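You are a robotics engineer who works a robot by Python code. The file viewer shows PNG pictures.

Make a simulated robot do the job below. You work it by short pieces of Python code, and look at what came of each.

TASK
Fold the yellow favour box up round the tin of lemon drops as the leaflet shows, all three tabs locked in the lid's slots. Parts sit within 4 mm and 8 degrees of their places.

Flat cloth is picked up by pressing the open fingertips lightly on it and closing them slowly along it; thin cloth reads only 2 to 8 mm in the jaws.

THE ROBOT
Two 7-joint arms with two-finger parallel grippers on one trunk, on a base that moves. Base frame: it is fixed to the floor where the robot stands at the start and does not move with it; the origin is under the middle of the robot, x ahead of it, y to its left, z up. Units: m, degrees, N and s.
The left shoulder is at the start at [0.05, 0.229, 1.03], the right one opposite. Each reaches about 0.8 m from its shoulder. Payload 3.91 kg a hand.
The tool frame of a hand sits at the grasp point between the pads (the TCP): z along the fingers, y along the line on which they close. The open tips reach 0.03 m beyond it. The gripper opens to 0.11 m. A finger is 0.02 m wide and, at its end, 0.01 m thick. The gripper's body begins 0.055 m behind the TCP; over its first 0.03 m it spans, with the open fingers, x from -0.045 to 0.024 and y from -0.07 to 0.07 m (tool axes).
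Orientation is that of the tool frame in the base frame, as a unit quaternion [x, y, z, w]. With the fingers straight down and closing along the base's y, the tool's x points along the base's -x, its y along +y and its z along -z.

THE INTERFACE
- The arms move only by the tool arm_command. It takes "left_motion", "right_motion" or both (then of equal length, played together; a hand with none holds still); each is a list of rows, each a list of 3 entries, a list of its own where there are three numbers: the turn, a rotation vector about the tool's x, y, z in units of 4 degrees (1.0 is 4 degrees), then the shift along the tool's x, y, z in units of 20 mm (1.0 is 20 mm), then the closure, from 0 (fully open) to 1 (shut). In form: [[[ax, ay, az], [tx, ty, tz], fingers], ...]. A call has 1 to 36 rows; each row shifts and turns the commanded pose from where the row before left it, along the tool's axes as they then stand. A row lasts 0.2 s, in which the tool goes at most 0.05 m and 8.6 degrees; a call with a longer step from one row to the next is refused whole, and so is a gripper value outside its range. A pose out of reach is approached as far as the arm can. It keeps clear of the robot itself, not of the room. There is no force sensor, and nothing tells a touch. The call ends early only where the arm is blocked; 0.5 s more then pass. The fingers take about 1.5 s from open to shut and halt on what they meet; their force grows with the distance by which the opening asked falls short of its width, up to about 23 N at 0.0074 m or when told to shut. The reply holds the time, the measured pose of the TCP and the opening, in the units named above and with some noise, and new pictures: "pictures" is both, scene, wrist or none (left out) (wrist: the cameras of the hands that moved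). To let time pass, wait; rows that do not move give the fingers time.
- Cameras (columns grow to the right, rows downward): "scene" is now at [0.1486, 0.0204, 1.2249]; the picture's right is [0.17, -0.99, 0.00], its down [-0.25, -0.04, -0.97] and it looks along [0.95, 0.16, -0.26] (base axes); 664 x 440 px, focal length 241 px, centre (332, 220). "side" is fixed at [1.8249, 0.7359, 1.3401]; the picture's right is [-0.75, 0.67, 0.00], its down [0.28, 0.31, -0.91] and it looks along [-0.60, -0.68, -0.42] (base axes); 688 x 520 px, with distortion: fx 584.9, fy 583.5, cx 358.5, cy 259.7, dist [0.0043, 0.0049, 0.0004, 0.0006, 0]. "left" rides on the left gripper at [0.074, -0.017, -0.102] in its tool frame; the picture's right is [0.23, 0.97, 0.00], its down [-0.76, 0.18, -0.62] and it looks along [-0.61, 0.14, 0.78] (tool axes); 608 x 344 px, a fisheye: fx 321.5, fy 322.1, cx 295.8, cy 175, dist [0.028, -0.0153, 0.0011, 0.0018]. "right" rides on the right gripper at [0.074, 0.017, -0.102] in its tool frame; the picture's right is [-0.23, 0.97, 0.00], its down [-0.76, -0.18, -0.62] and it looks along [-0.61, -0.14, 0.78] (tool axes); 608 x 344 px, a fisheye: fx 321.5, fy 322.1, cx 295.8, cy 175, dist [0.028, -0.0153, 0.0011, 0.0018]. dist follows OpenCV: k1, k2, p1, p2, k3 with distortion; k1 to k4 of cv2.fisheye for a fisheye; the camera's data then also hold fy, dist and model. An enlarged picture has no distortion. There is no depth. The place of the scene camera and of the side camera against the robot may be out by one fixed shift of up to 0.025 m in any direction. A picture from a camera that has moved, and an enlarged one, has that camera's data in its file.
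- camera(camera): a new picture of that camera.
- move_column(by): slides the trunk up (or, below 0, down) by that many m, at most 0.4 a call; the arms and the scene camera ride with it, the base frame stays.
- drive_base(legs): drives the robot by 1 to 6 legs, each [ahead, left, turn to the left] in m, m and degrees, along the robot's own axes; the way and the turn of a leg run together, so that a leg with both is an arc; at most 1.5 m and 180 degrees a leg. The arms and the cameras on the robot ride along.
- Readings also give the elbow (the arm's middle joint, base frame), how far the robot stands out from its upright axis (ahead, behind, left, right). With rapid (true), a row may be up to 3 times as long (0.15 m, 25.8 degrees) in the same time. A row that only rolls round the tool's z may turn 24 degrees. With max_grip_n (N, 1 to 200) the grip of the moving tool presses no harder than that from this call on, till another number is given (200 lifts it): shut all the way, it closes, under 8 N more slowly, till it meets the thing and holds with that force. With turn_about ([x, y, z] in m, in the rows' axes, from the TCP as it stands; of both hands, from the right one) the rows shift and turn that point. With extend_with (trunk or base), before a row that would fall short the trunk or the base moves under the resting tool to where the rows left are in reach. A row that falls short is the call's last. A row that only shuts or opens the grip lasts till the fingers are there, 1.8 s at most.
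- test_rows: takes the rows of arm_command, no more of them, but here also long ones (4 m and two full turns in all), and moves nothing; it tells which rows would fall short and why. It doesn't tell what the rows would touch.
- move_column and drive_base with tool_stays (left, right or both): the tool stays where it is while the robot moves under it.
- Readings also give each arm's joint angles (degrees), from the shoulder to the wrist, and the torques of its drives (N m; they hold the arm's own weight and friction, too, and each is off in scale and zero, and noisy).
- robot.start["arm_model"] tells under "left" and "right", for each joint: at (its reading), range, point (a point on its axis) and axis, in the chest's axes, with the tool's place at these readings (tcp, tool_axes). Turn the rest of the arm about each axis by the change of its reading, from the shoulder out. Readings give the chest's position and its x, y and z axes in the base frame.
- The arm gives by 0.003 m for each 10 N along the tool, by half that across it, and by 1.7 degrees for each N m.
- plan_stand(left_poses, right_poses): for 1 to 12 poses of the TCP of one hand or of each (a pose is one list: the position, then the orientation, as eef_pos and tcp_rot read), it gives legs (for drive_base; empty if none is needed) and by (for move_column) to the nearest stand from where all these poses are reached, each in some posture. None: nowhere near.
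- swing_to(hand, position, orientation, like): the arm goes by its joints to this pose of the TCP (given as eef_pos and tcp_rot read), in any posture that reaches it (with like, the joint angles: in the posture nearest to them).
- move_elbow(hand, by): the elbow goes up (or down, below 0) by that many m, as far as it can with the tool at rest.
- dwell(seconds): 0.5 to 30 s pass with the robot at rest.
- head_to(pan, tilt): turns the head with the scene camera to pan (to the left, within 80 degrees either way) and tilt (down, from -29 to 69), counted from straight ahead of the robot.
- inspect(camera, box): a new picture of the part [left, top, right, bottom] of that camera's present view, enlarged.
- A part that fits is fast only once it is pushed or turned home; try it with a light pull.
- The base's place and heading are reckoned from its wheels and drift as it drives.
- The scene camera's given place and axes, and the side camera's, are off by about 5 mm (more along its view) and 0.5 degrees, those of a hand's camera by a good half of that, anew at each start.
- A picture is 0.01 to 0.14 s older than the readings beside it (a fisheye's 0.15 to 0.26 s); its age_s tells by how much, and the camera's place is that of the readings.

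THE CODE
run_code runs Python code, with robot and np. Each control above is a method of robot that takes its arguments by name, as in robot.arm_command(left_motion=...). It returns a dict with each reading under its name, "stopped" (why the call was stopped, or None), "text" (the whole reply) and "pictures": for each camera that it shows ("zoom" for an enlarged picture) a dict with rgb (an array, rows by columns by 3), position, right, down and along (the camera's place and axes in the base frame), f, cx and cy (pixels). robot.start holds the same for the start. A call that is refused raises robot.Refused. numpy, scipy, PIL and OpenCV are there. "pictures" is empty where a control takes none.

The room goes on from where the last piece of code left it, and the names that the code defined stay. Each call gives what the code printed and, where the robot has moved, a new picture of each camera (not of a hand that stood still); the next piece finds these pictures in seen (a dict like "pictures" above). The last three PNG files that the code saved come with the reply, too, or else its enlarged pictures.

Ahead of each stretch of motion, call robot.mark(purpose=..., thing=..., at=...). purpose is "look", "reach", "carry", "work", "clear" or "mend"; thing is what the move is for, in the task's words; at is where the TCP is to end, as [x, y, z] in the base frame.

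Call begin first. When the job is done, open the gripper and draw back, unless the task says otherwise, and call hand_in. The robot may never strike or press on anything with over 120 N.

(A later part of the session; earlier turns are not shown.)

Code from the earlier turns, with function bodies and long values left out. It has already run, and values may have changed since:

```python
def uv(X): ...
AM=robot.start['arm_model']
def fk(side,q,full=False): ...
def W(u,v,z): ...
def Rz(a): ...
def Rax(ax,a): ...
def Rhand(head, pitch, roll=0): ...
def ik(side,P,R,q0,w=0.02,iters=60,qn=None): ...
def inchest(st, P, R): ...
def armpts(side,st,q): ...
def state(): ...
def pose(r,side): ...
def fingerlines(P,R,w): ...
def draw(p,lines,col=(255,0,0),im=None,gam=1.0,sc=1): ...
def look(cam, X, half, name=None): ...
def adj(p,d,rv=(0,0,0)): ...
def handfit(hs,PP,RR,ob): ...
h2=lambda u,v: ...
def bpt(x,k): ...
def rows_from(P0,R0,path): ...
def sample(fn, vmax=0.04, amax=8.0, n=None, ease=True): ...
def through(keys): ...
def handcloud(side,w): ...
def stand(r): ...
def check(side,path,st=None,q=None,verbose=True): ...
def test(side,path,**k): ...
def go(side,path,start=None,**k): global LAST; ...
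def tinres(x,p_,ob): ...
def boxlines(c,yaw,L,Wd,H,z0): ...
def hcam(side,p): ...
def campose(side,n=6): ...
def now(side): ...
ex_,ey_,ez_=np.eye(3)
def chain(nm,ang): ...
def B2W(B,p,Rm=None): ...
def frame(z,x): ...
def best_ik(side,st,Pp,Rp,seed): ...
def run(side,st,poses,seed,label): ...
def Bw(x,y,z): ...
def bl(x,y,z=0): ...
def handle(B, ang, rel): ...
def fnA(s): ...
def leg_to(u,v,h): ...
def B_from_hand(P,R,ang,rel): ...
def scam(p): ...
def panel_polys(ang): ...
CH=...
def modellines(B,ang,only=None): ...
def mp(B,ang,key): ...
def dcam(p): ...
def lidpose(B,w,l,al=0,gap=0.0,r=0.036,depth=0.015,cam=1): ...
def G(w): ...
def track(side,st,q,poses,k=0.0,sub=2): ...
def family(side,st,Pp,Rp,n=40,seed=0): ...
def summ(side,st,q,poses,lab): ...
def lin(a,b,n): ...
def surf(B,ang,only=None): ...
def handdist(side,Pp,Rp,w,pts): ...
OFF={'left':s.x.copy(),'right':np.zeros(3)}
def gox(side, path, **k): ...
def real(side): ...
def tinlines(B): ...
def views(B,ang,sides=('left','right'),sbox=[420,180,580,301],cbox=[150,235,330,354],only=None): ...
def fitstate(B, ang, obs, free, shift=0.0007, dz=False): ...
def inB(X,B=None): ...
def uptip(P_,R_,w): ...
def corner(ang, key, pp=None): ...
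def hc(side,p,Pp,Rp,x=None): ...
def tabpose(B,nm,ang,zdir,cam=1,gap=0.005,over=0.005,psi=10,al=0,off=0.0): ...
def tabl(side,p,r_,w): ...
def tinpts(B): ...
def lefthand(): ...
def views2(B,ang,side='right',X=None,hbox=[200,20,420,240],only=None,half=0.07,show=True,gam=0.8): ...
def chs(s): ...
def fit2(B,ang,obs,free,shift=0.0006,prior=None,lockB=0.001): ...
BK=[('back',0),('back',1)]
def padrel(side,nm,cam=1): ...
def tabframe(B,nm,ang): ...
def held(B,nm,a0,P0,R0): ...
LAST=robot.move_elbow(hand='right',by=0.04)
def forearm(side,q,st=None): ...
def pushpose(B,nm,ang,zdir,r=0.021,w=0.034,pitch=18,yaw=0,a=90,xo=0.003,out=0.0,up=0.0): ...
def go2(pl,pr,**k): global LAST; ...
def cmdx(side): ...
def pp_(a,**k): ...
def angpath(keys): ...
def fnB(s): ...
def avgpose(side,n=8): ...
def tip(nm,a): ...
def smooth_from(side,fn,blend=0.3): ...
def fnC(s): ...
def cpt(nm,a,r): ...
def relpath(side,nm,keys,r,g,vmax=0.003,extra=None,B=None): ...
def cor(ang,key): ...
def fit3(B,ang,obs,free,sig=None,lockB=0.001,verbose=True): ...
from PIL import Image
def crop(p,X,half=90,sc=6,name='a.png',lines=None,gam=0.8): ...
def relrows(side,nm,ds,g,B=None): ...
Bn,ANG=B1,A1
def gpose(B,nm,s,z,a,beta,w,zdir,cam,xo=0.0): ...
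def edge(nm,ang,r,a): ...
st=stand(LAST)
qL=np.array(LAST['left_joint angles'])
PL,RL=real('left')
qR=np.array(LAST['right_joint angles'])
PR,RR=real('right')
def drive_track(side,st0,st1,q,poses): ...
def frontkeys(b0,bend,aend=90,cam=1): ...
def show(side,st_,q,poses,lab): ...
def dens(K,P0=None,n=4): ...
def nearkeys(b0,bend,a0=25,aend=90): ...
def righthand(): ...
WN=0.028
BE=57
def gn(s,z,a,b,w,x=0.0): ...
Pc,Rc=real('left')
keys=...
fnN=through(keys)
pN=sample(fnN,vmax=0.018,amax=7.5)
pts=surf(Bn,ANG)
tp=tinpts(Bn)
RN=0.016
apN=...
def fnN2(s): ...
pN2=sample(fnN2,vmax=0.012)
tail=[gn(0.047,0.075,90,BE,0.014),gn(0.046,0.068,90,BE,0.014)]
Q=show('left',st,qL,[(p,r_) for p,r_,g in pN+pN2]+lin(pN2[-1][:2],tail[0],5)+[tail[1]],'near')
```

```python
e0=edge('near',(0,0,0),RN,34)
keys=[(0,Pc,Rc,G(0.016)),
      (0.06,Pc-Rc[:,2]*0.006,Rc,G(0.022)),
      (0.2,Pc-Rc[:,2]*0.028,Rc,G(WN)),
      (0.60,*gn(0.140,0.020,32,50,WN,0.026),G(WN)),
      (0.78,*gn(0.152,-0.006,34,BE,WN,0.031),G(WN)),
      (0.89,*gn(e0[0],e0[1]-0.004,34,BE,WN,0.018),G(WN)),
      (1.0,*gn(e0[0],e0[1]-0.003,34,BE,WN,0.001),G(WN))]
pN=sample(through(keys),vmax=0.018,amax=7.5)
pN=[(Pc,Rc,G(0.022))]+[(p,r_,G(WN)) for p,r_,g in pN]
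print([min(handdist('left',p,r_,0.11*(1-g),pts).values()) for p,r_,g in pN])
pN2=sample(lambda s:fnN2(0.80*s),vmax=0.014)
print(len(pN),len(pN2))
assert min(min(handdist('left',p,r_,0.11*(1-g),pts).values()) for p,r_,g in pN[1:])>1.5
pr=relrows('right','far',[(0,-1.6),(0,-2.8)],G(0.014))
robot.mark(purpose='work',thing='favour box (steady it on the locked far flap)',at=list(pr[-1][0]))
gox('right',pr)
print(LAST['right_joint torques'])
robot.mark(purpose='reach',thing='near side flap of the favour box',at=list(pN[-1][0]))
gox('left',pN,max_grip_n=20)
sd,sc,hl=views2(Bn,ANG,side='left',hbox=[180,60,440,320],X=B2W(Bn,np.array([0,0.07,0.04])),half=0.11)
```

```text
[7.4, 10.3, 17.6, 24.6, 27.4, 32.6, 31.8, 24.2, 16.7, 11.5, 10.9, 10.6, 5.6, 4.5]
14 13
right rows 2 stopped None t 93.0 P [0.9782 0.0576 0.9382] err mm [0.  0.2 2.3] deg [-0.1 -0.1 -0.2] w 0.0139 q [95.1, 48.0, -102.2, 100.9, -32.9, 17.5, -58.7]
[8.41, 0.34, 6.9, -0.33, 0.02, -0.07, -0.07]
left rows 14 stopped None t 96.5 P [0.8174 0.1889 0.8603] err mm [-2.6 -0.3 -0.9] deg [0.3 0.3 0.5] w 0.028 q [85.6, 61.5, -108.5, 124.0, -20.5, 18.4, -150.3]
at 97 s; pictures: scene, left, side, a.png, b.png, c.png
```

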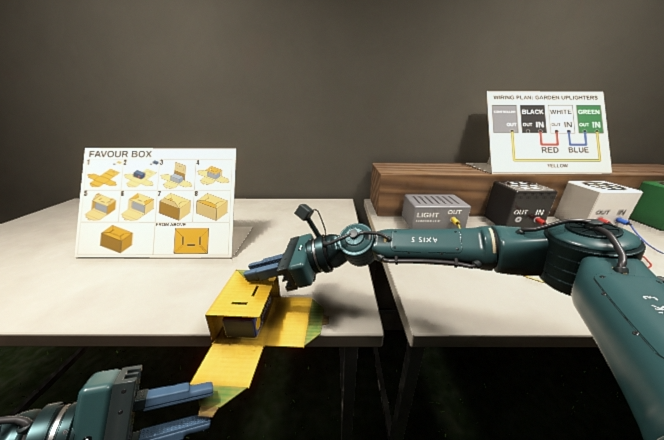

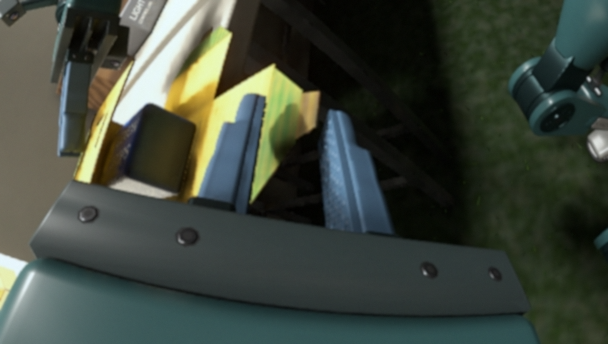

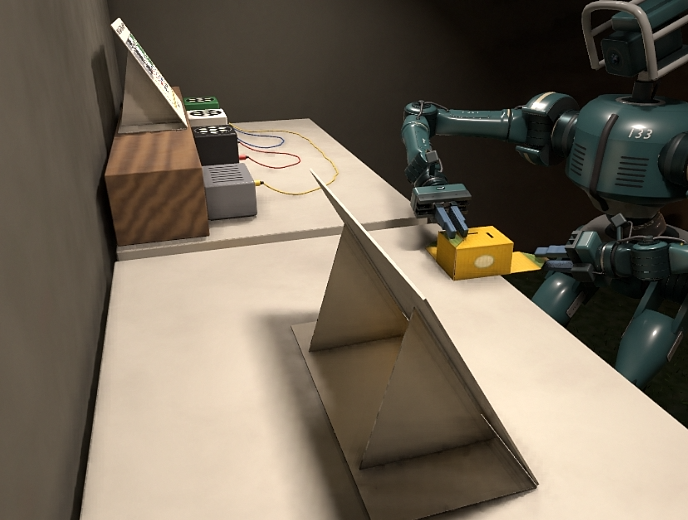

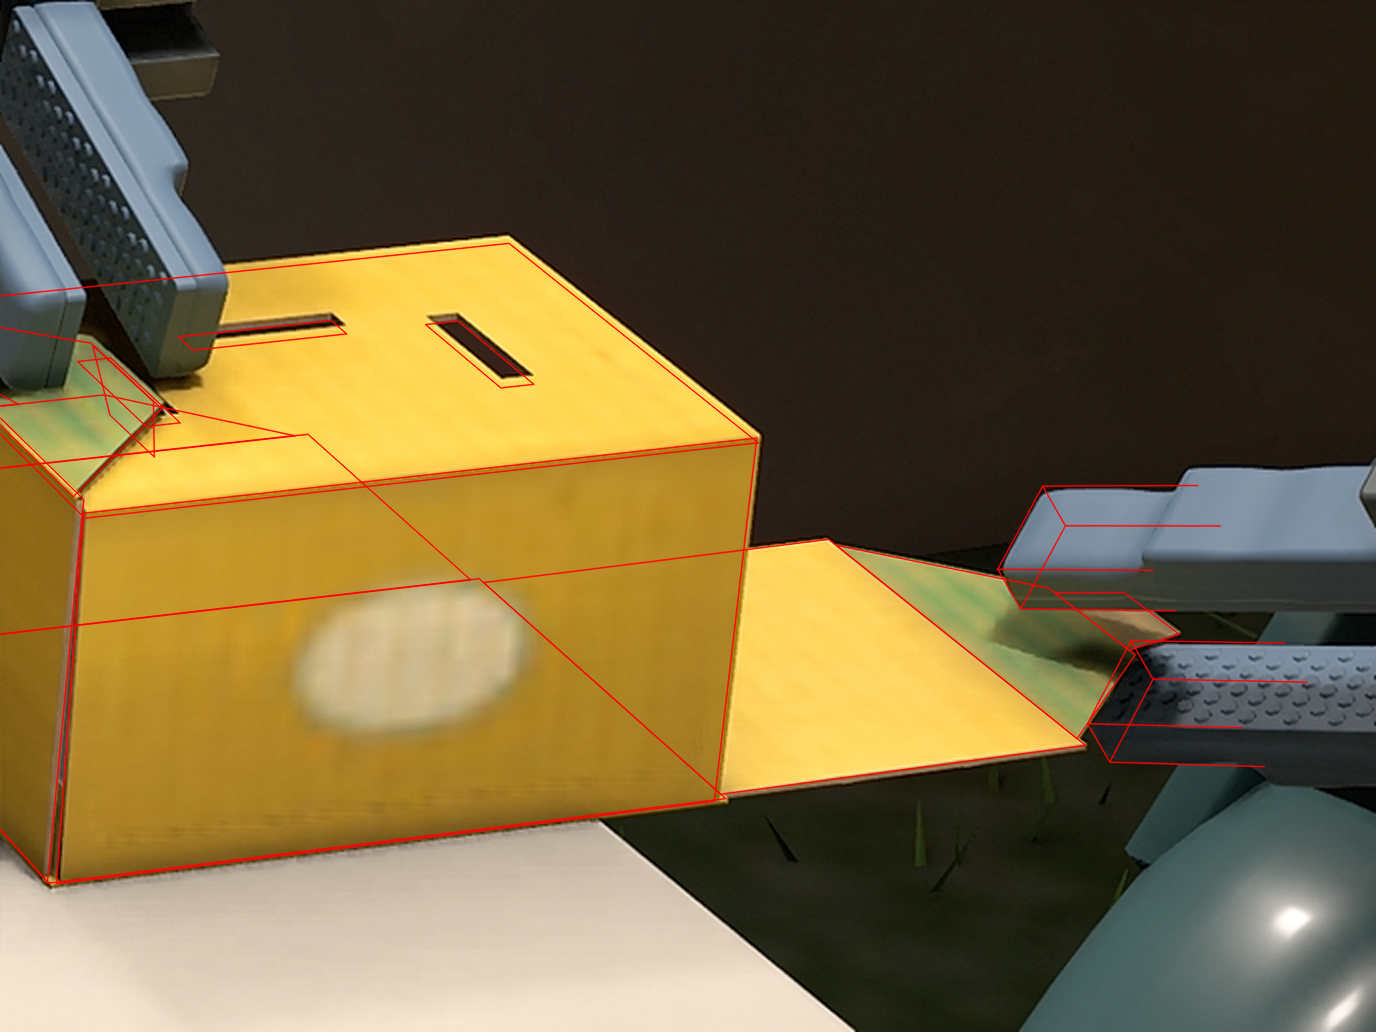

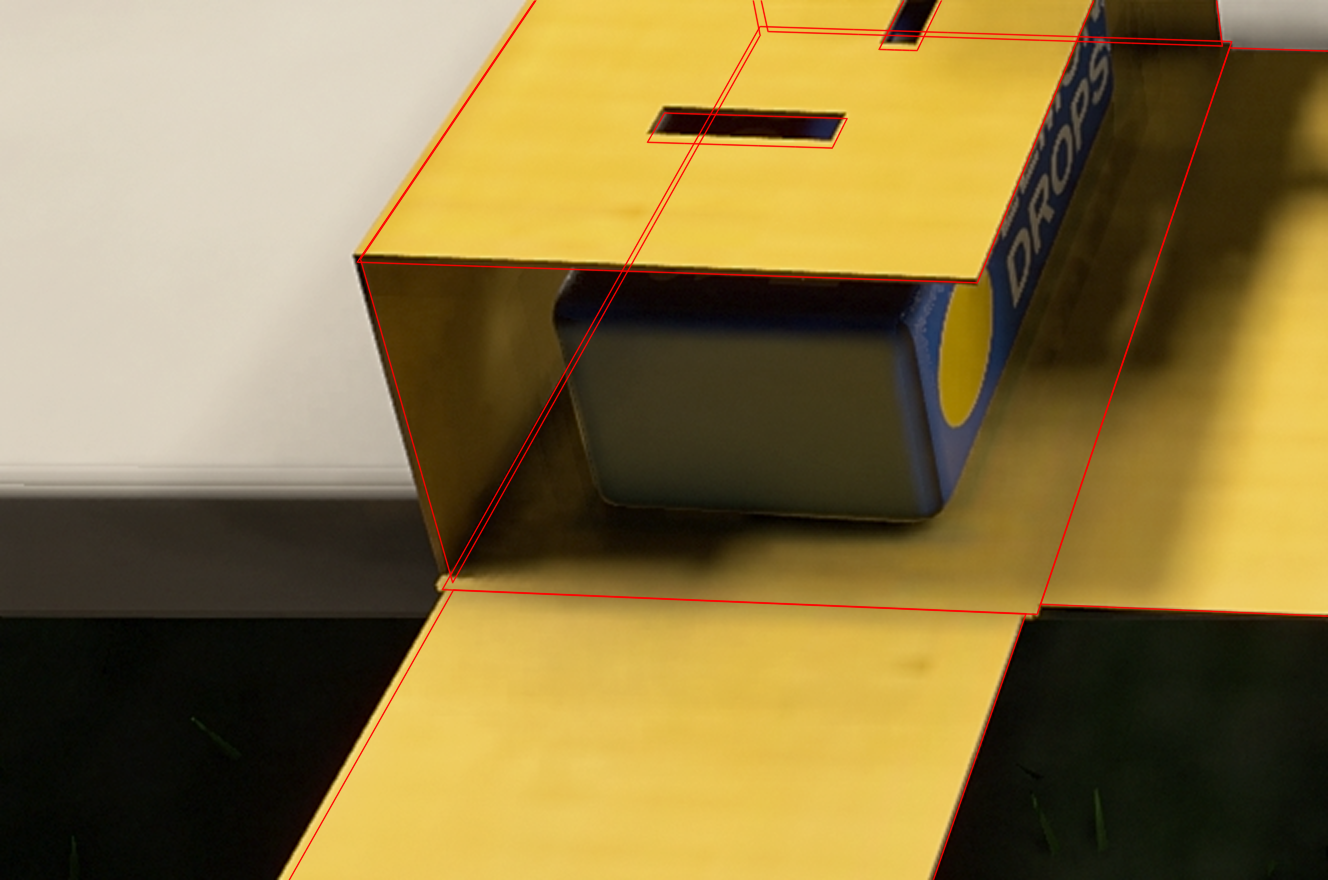

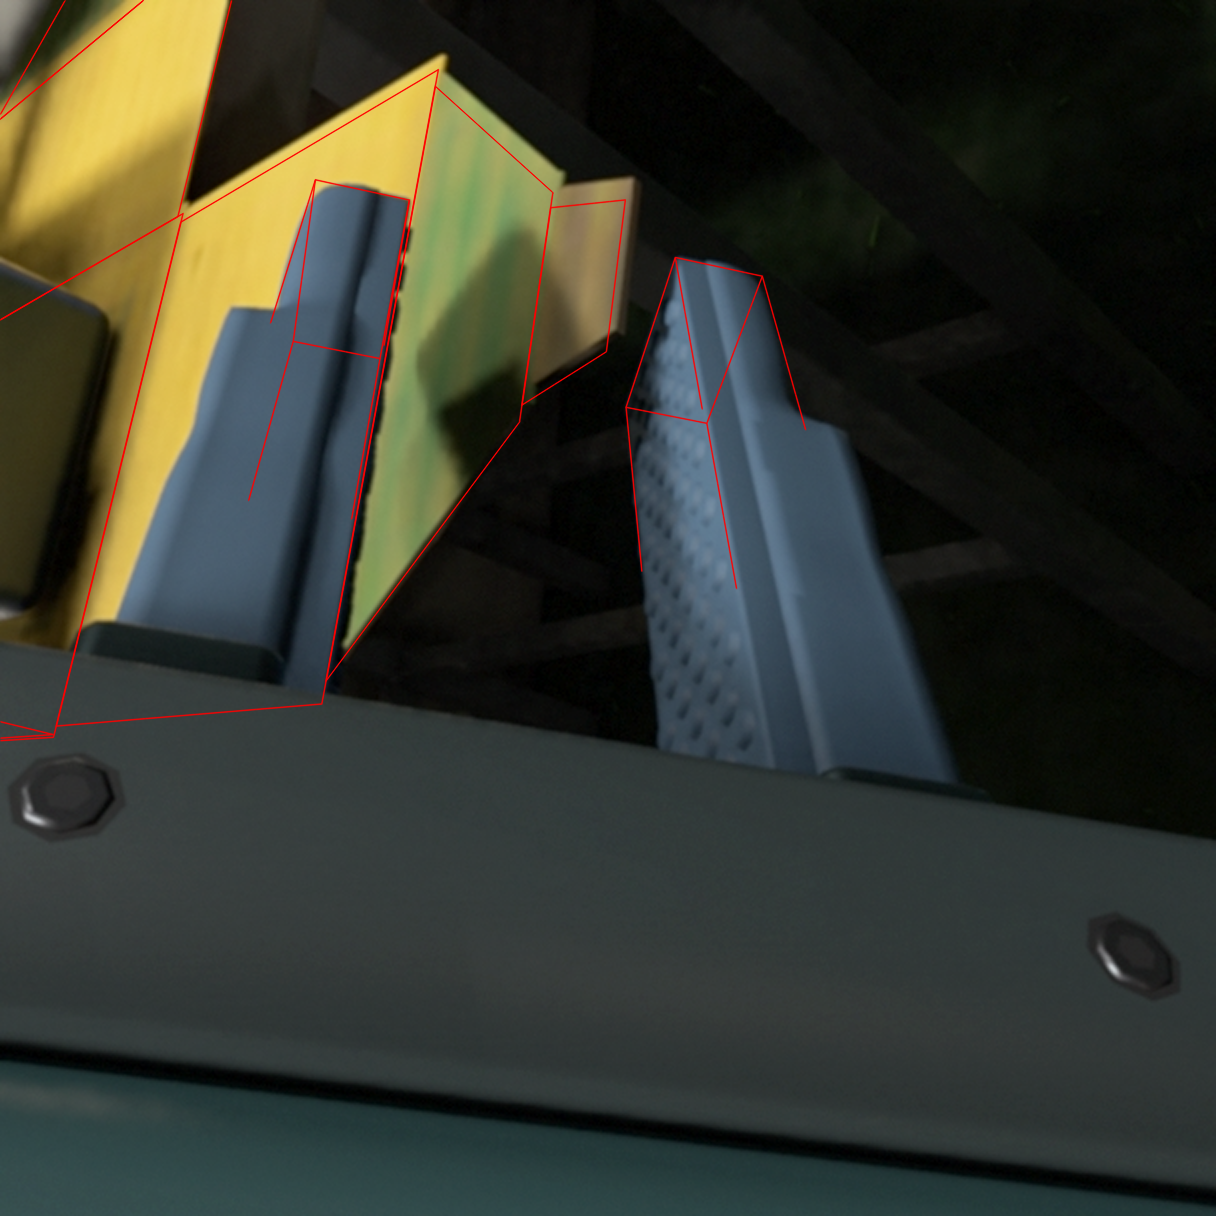

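```python
p=scam(look('scene',B2W(Bn,np.array([0,0.01,0.03])),0.085)) if False else None
r=robot.inspect(camera='scene',box=[195,262,325,348]); p=scam(r['pictures']['zoom'])
im=draw(p,tinlines(Bn)+modellines(Bn,ANG,only=['base','back']),gam=0.6,sc=2)
print(type(im))
im.save('a.png') if hasattr(im,'save') else Image.fromarray(im).save('a.png')
r=robot.inspect(camera='left',box=[90,80,220,210]); ph=hc('left',r['pictures']['zoom'],*real('left'))
im=draw(ph,tinlines(Bn)+modellines(Bn,ANG,only=['base','back']),gam=0.6,sc=2)
im.save('b.png') if hasattr(im,'save') else Image.fromarray(im).save('b.png')
```

```text
<class 'numpy.ndarray'>
at 97 s; pictures: a.png, b.png
```

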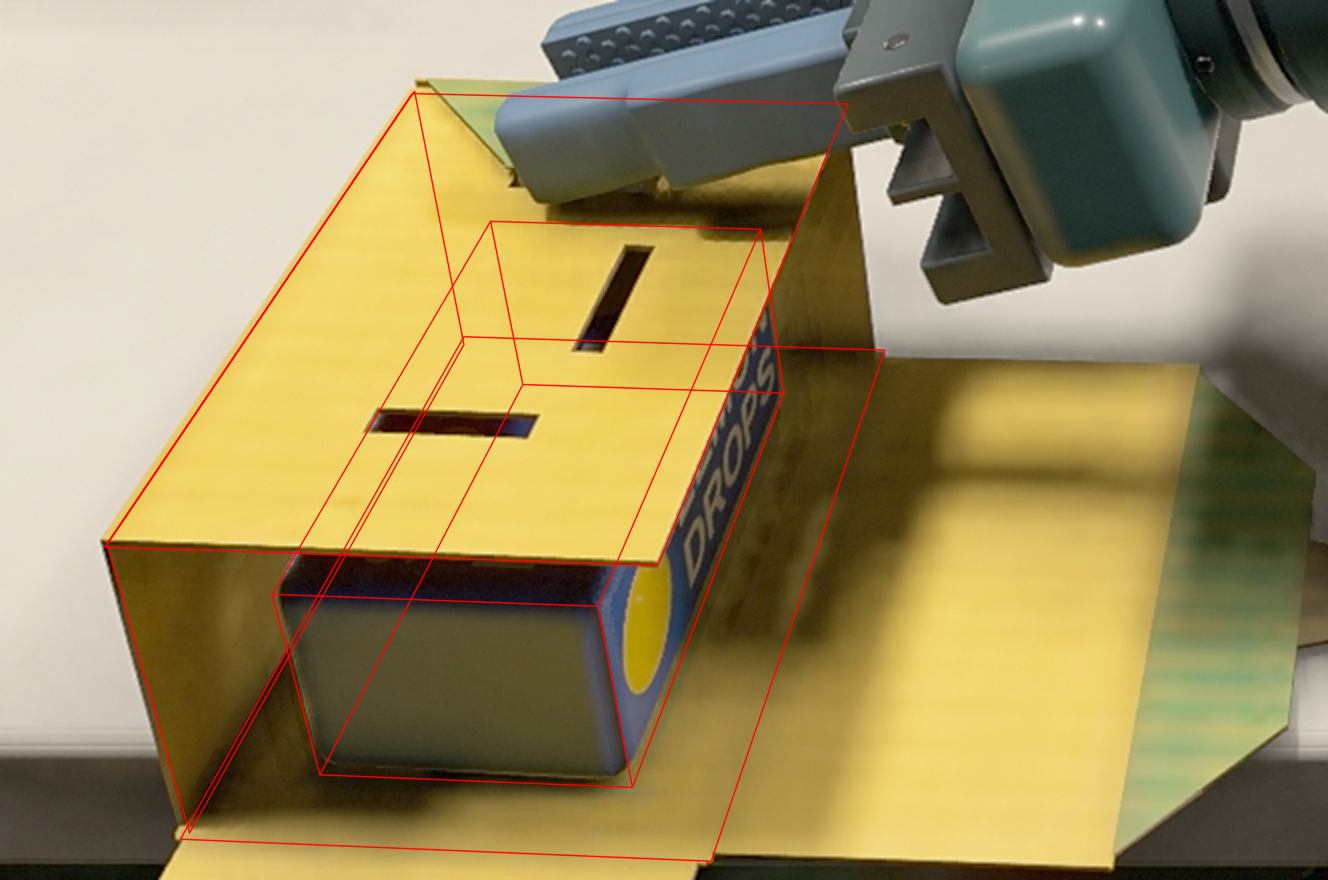

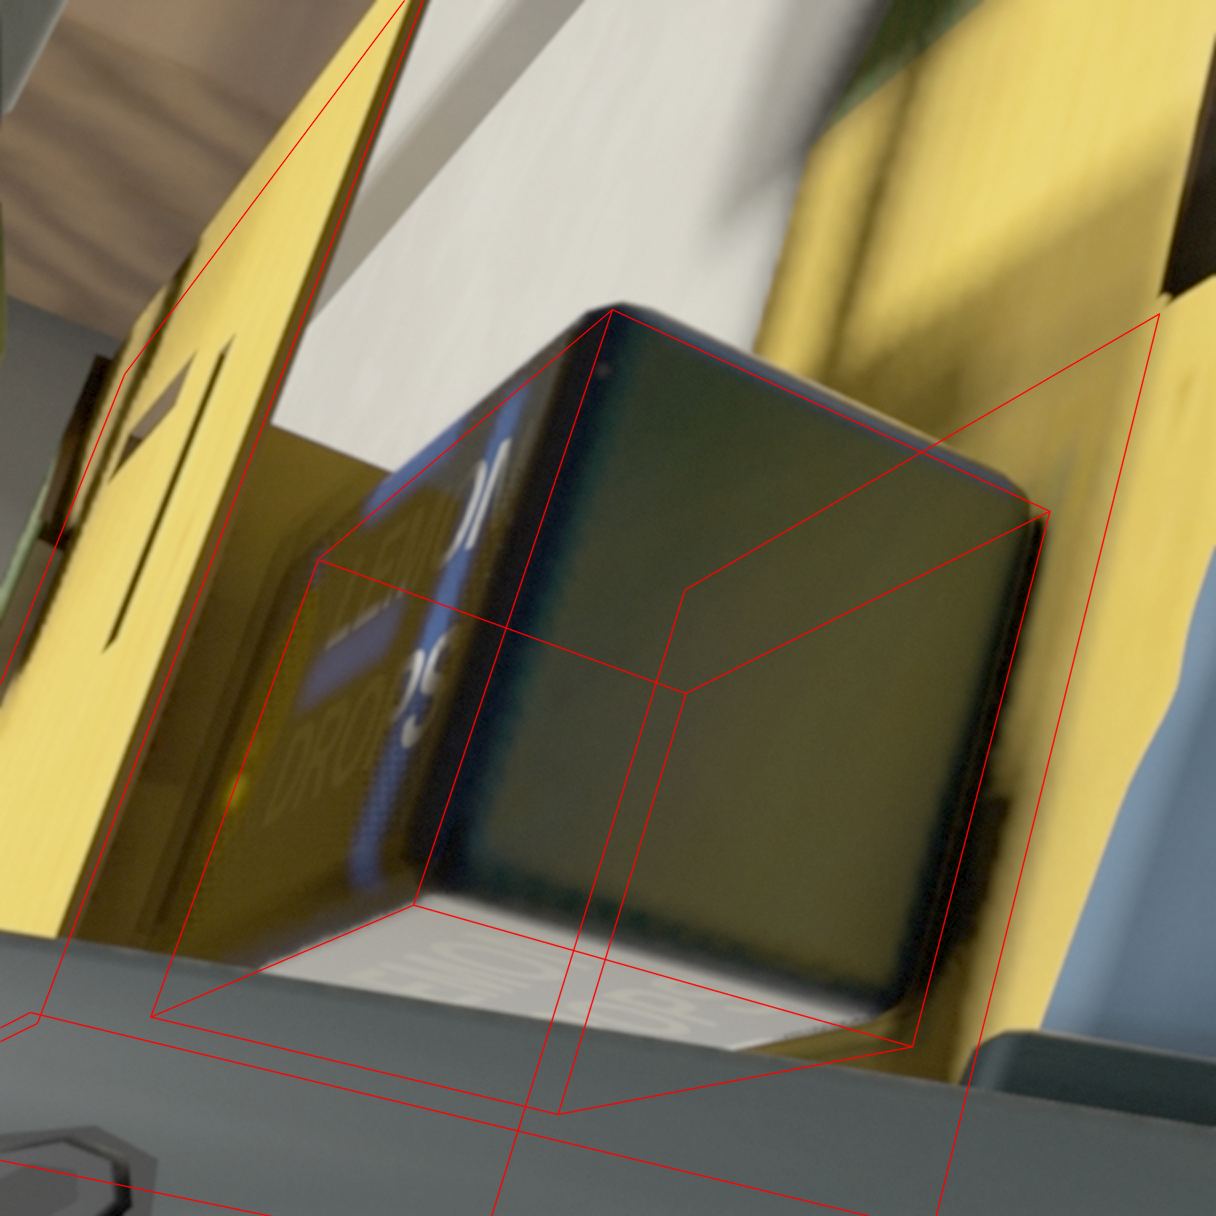

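```python
pN2=sample(smooth_from('left',lambda s:fnN2(0.80*s)),vmax=0.014)
robot.mark(purpose='work',thing='near side wall of the favour box',at=list(pN2[-1][0]))
gox('left',pN2)
ANG['near']=[90,14,0]
sd,sc,hl=views2(Bn,ANG,side='left',hbox=[200,40,400,240],X=B2W(Bn,np.array([0,0.03,0.065])),half=0.075)
```

```text
left rows 13 stopped None t 99.5 P [0.9129 0.1436 0.9636] err mm [1.2 1.1 1.6] deg [-0.4  0.1 -0.2] w 0.0281 q [110.0, 40.9, -113.8, 98.6, -13.1, 39.8, -116.4]
at 99 s; pictures: scene, left, side, a.png, b.png, c.png
```

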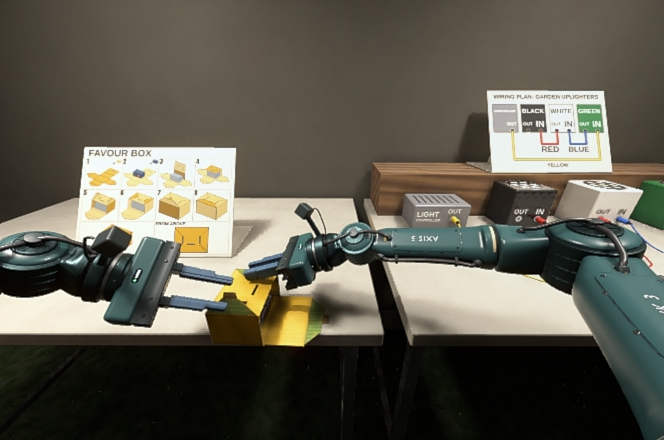

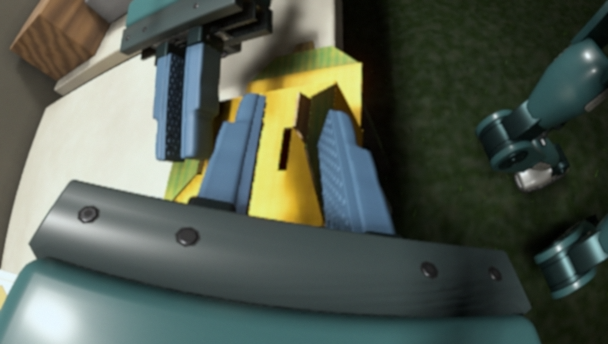

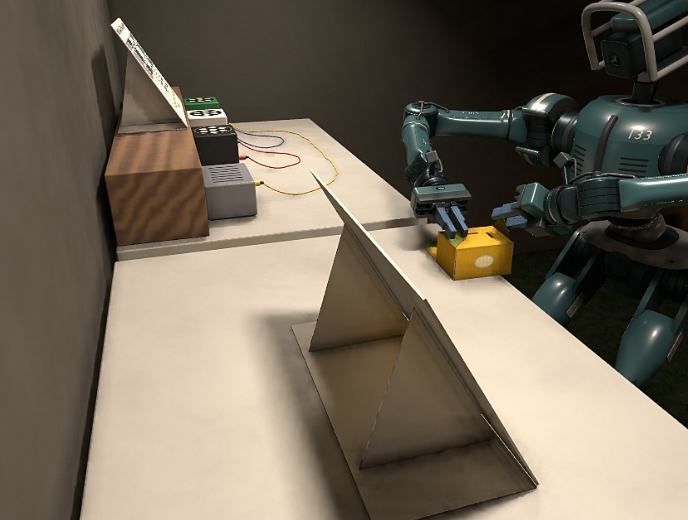

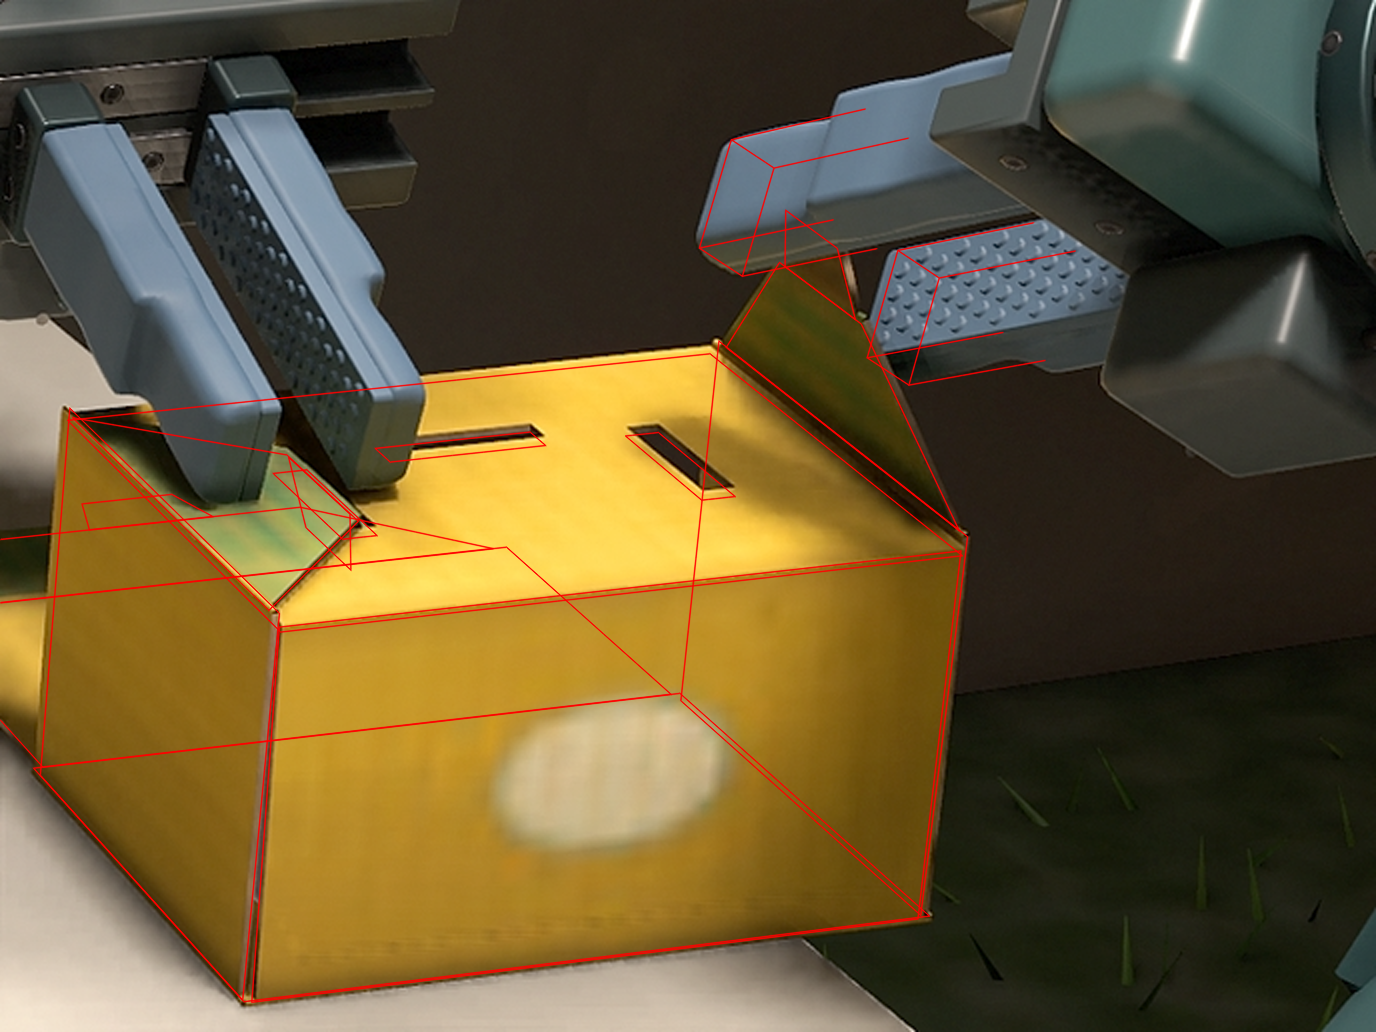

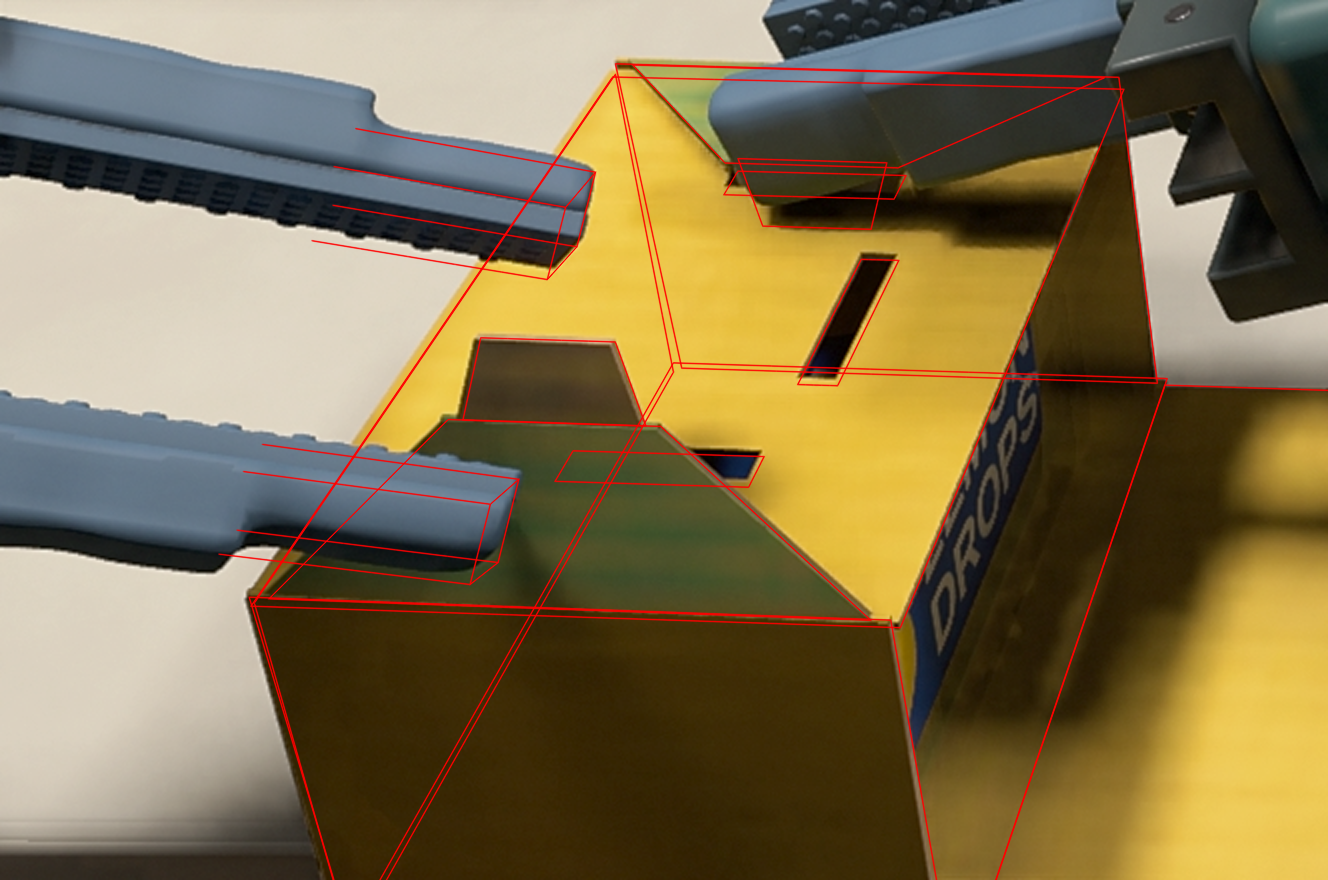

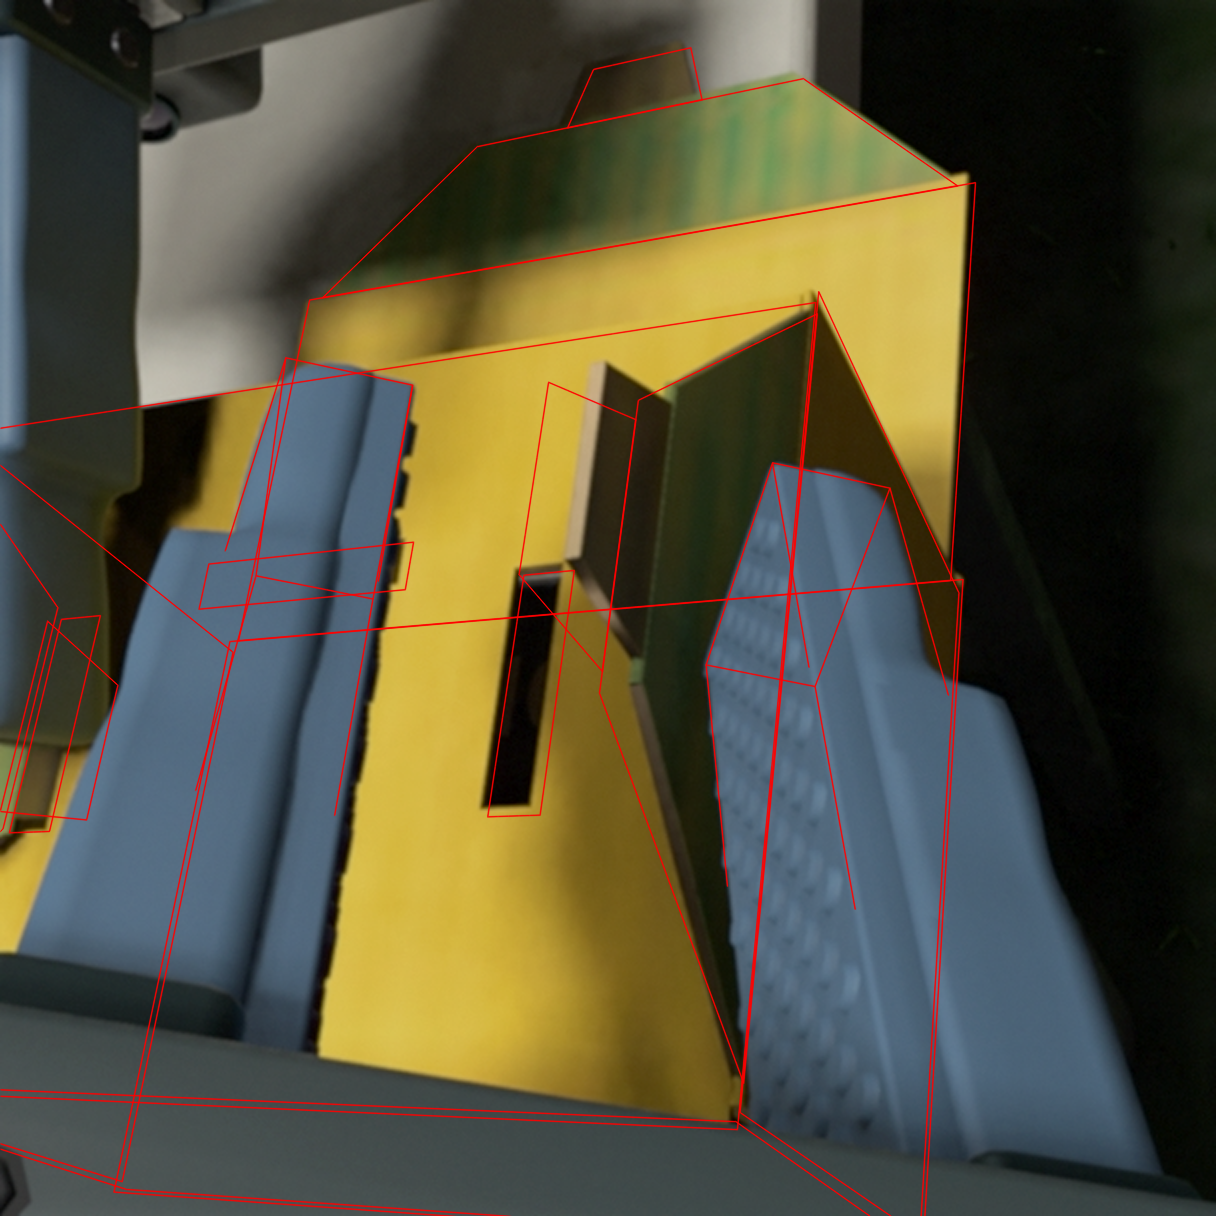

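```python
NEAR=[('near',0),('near',1),('near',2)]; FRONT=[('front',0),('front',1),('front',2)]
obs=[(sd,{('near1',2,'m'):(863,318),('near0',2,'m'):(966,537),('near0',1,'m'):(718,341),('base',1):(245,1003),('base',0):(930,917),('back1',3,'o'):(281,626),('sn',3):(734,486)}),
(sc,{('near2',1,'m'):(615,340),('near2',2,'m'):(477,337),('near1',1,'m'):(659,425),('near1',2,'m'):(443,417),('near0',2,'m'):(248,593),('near0',1,'m'):(892,621)}),
(hl,{('near2',1,'m'):(599,363),('near2',2,'m'):(573,559),('near1',2,'m'):(636,682),('sn',1):(517,570),('sn',0):(481,807),('sn',3):(530,804),('near0',1,'m'):(813,293),('front0',2):(968,173)})]
B1,A1,sh=fit3(Bn,ANG,obs,NEAR+BK,sig=[0.0003,0.001,0.003])
def corners(side,nm,dP=np.zeros(3),B=None,P=None,R=None,w=None):
    B=Bn if B is None else B
    if P is None: P,R=real(side)
    w=LAST[side+'_grip_width'] if w is None else w
    o=Rz(B[3])@CH[nm][0]; sg=np.sign(R[:,1]@o) if abs(R[:,1]@o)>0.3 else -np.sign(R[2,1])
    return [inB(P+dP+R@np.array([-0.01,k*sg*w/2,0.03]),B)[0] for k in (1,-1)]
print(corners('left','near',sh[2],B1), corners('left','near',B=B1), corners('left','near',B=B1,P=pN2[-1][0],R=pN2[-1][1]))
print(np.array(chain('near',A1['near'])[0])*1000, cpt('near',A1['near'],0.017)*1000)
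```

```text
B [ 0.9548  0.0939  0.8492 63.4454] {'back': [90.0, 88.4], 'front': [0.0, 0.0, 0.0], 'near': [89.8, 10.1, -3.5], 'far': [90.9, 86.5, 80.0]} maxres 5.3 shift(box) [[-0.0, 0.0, 0.2], [0.4, -0.2, -1.8], [1.1, 0.1, 2.1]]
[array([ 9.6, 59.2, 86.8]), array([  9.5,  36.1, 102.7])] [array([ 8.5, 59.1, 84.7]), array([  8.4,  36. , 100.7])] [array([ 7.2, 59.7, 83. ]), array([ 7. , 36.5, 98.9])]
[[  0.      60.7     -0.6   ]
 [  0.      60.8996  67.2997]
 [  0.      56.2515  93.8966]
 [  0.      54.9335 105.6228]] [ 0.     58.6133 84.1578]
at 99 s; pictures: none, as the robot has not moved
```

```python
Bn=(Bn+B1)/2; ANG['near']=A1['near']; ANG['back']=[90.3,89.0]
OFF['left']=OFF['left']+Rz(Bn[3])@np.array([0.0008,0,0.0012])
def gc(s,z,a,w,x=0.001,b=BE): return gn(s,z,a,b,w,x-0.010*np.cos(np.radians(b)))
ap=angpath([(0,90,10,0.0187,55,0.009),(0.5,90.5,35,0.017,55,0.003),(1,90.3,59,0.016,55,0.001)])
def fnN3(s):
    v=ap(s); c=cpt('near',[v[0],v[1],0],v[2]); return (*gc(c[1],c[2],v[3],WN,v[4]),G(WN))
pN3=sample(smooth_from('left',fnN3),vmax=0.004)
print(len(pN3),corners('left','near',P=pN3[-1][0],R=pN3[-1][1]))
robot.mark(purpose='work',thing='near side flap of the favour box',at=list(pN3[-1][0]))
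gox('left',pN3)
ANG['near']=[90.3,59,0]
sd,sc,hl=views2(Bn,ANG,side='left',hbox=[220,70,390,240],X=B2W(Bn,np.array([0,0.03,0.065])),half=0.07)
```

```text
6 [array([ 1., 47., 76.]), array([ 1. , 23.9, 92.1])]
left rows 6 stopped None t 101.0 P [0.9204 0.1306 0.9536] err mm [ 0.9 -0.5 -0.2] deg [-0. -0.  0.] w 0.0275 q [108.2, 38.4, -113.3, 96.8, -13.6, 38.4, -116.8]
at 101 s; pictures: scene, left, side, a.png, b.png, c.png
```

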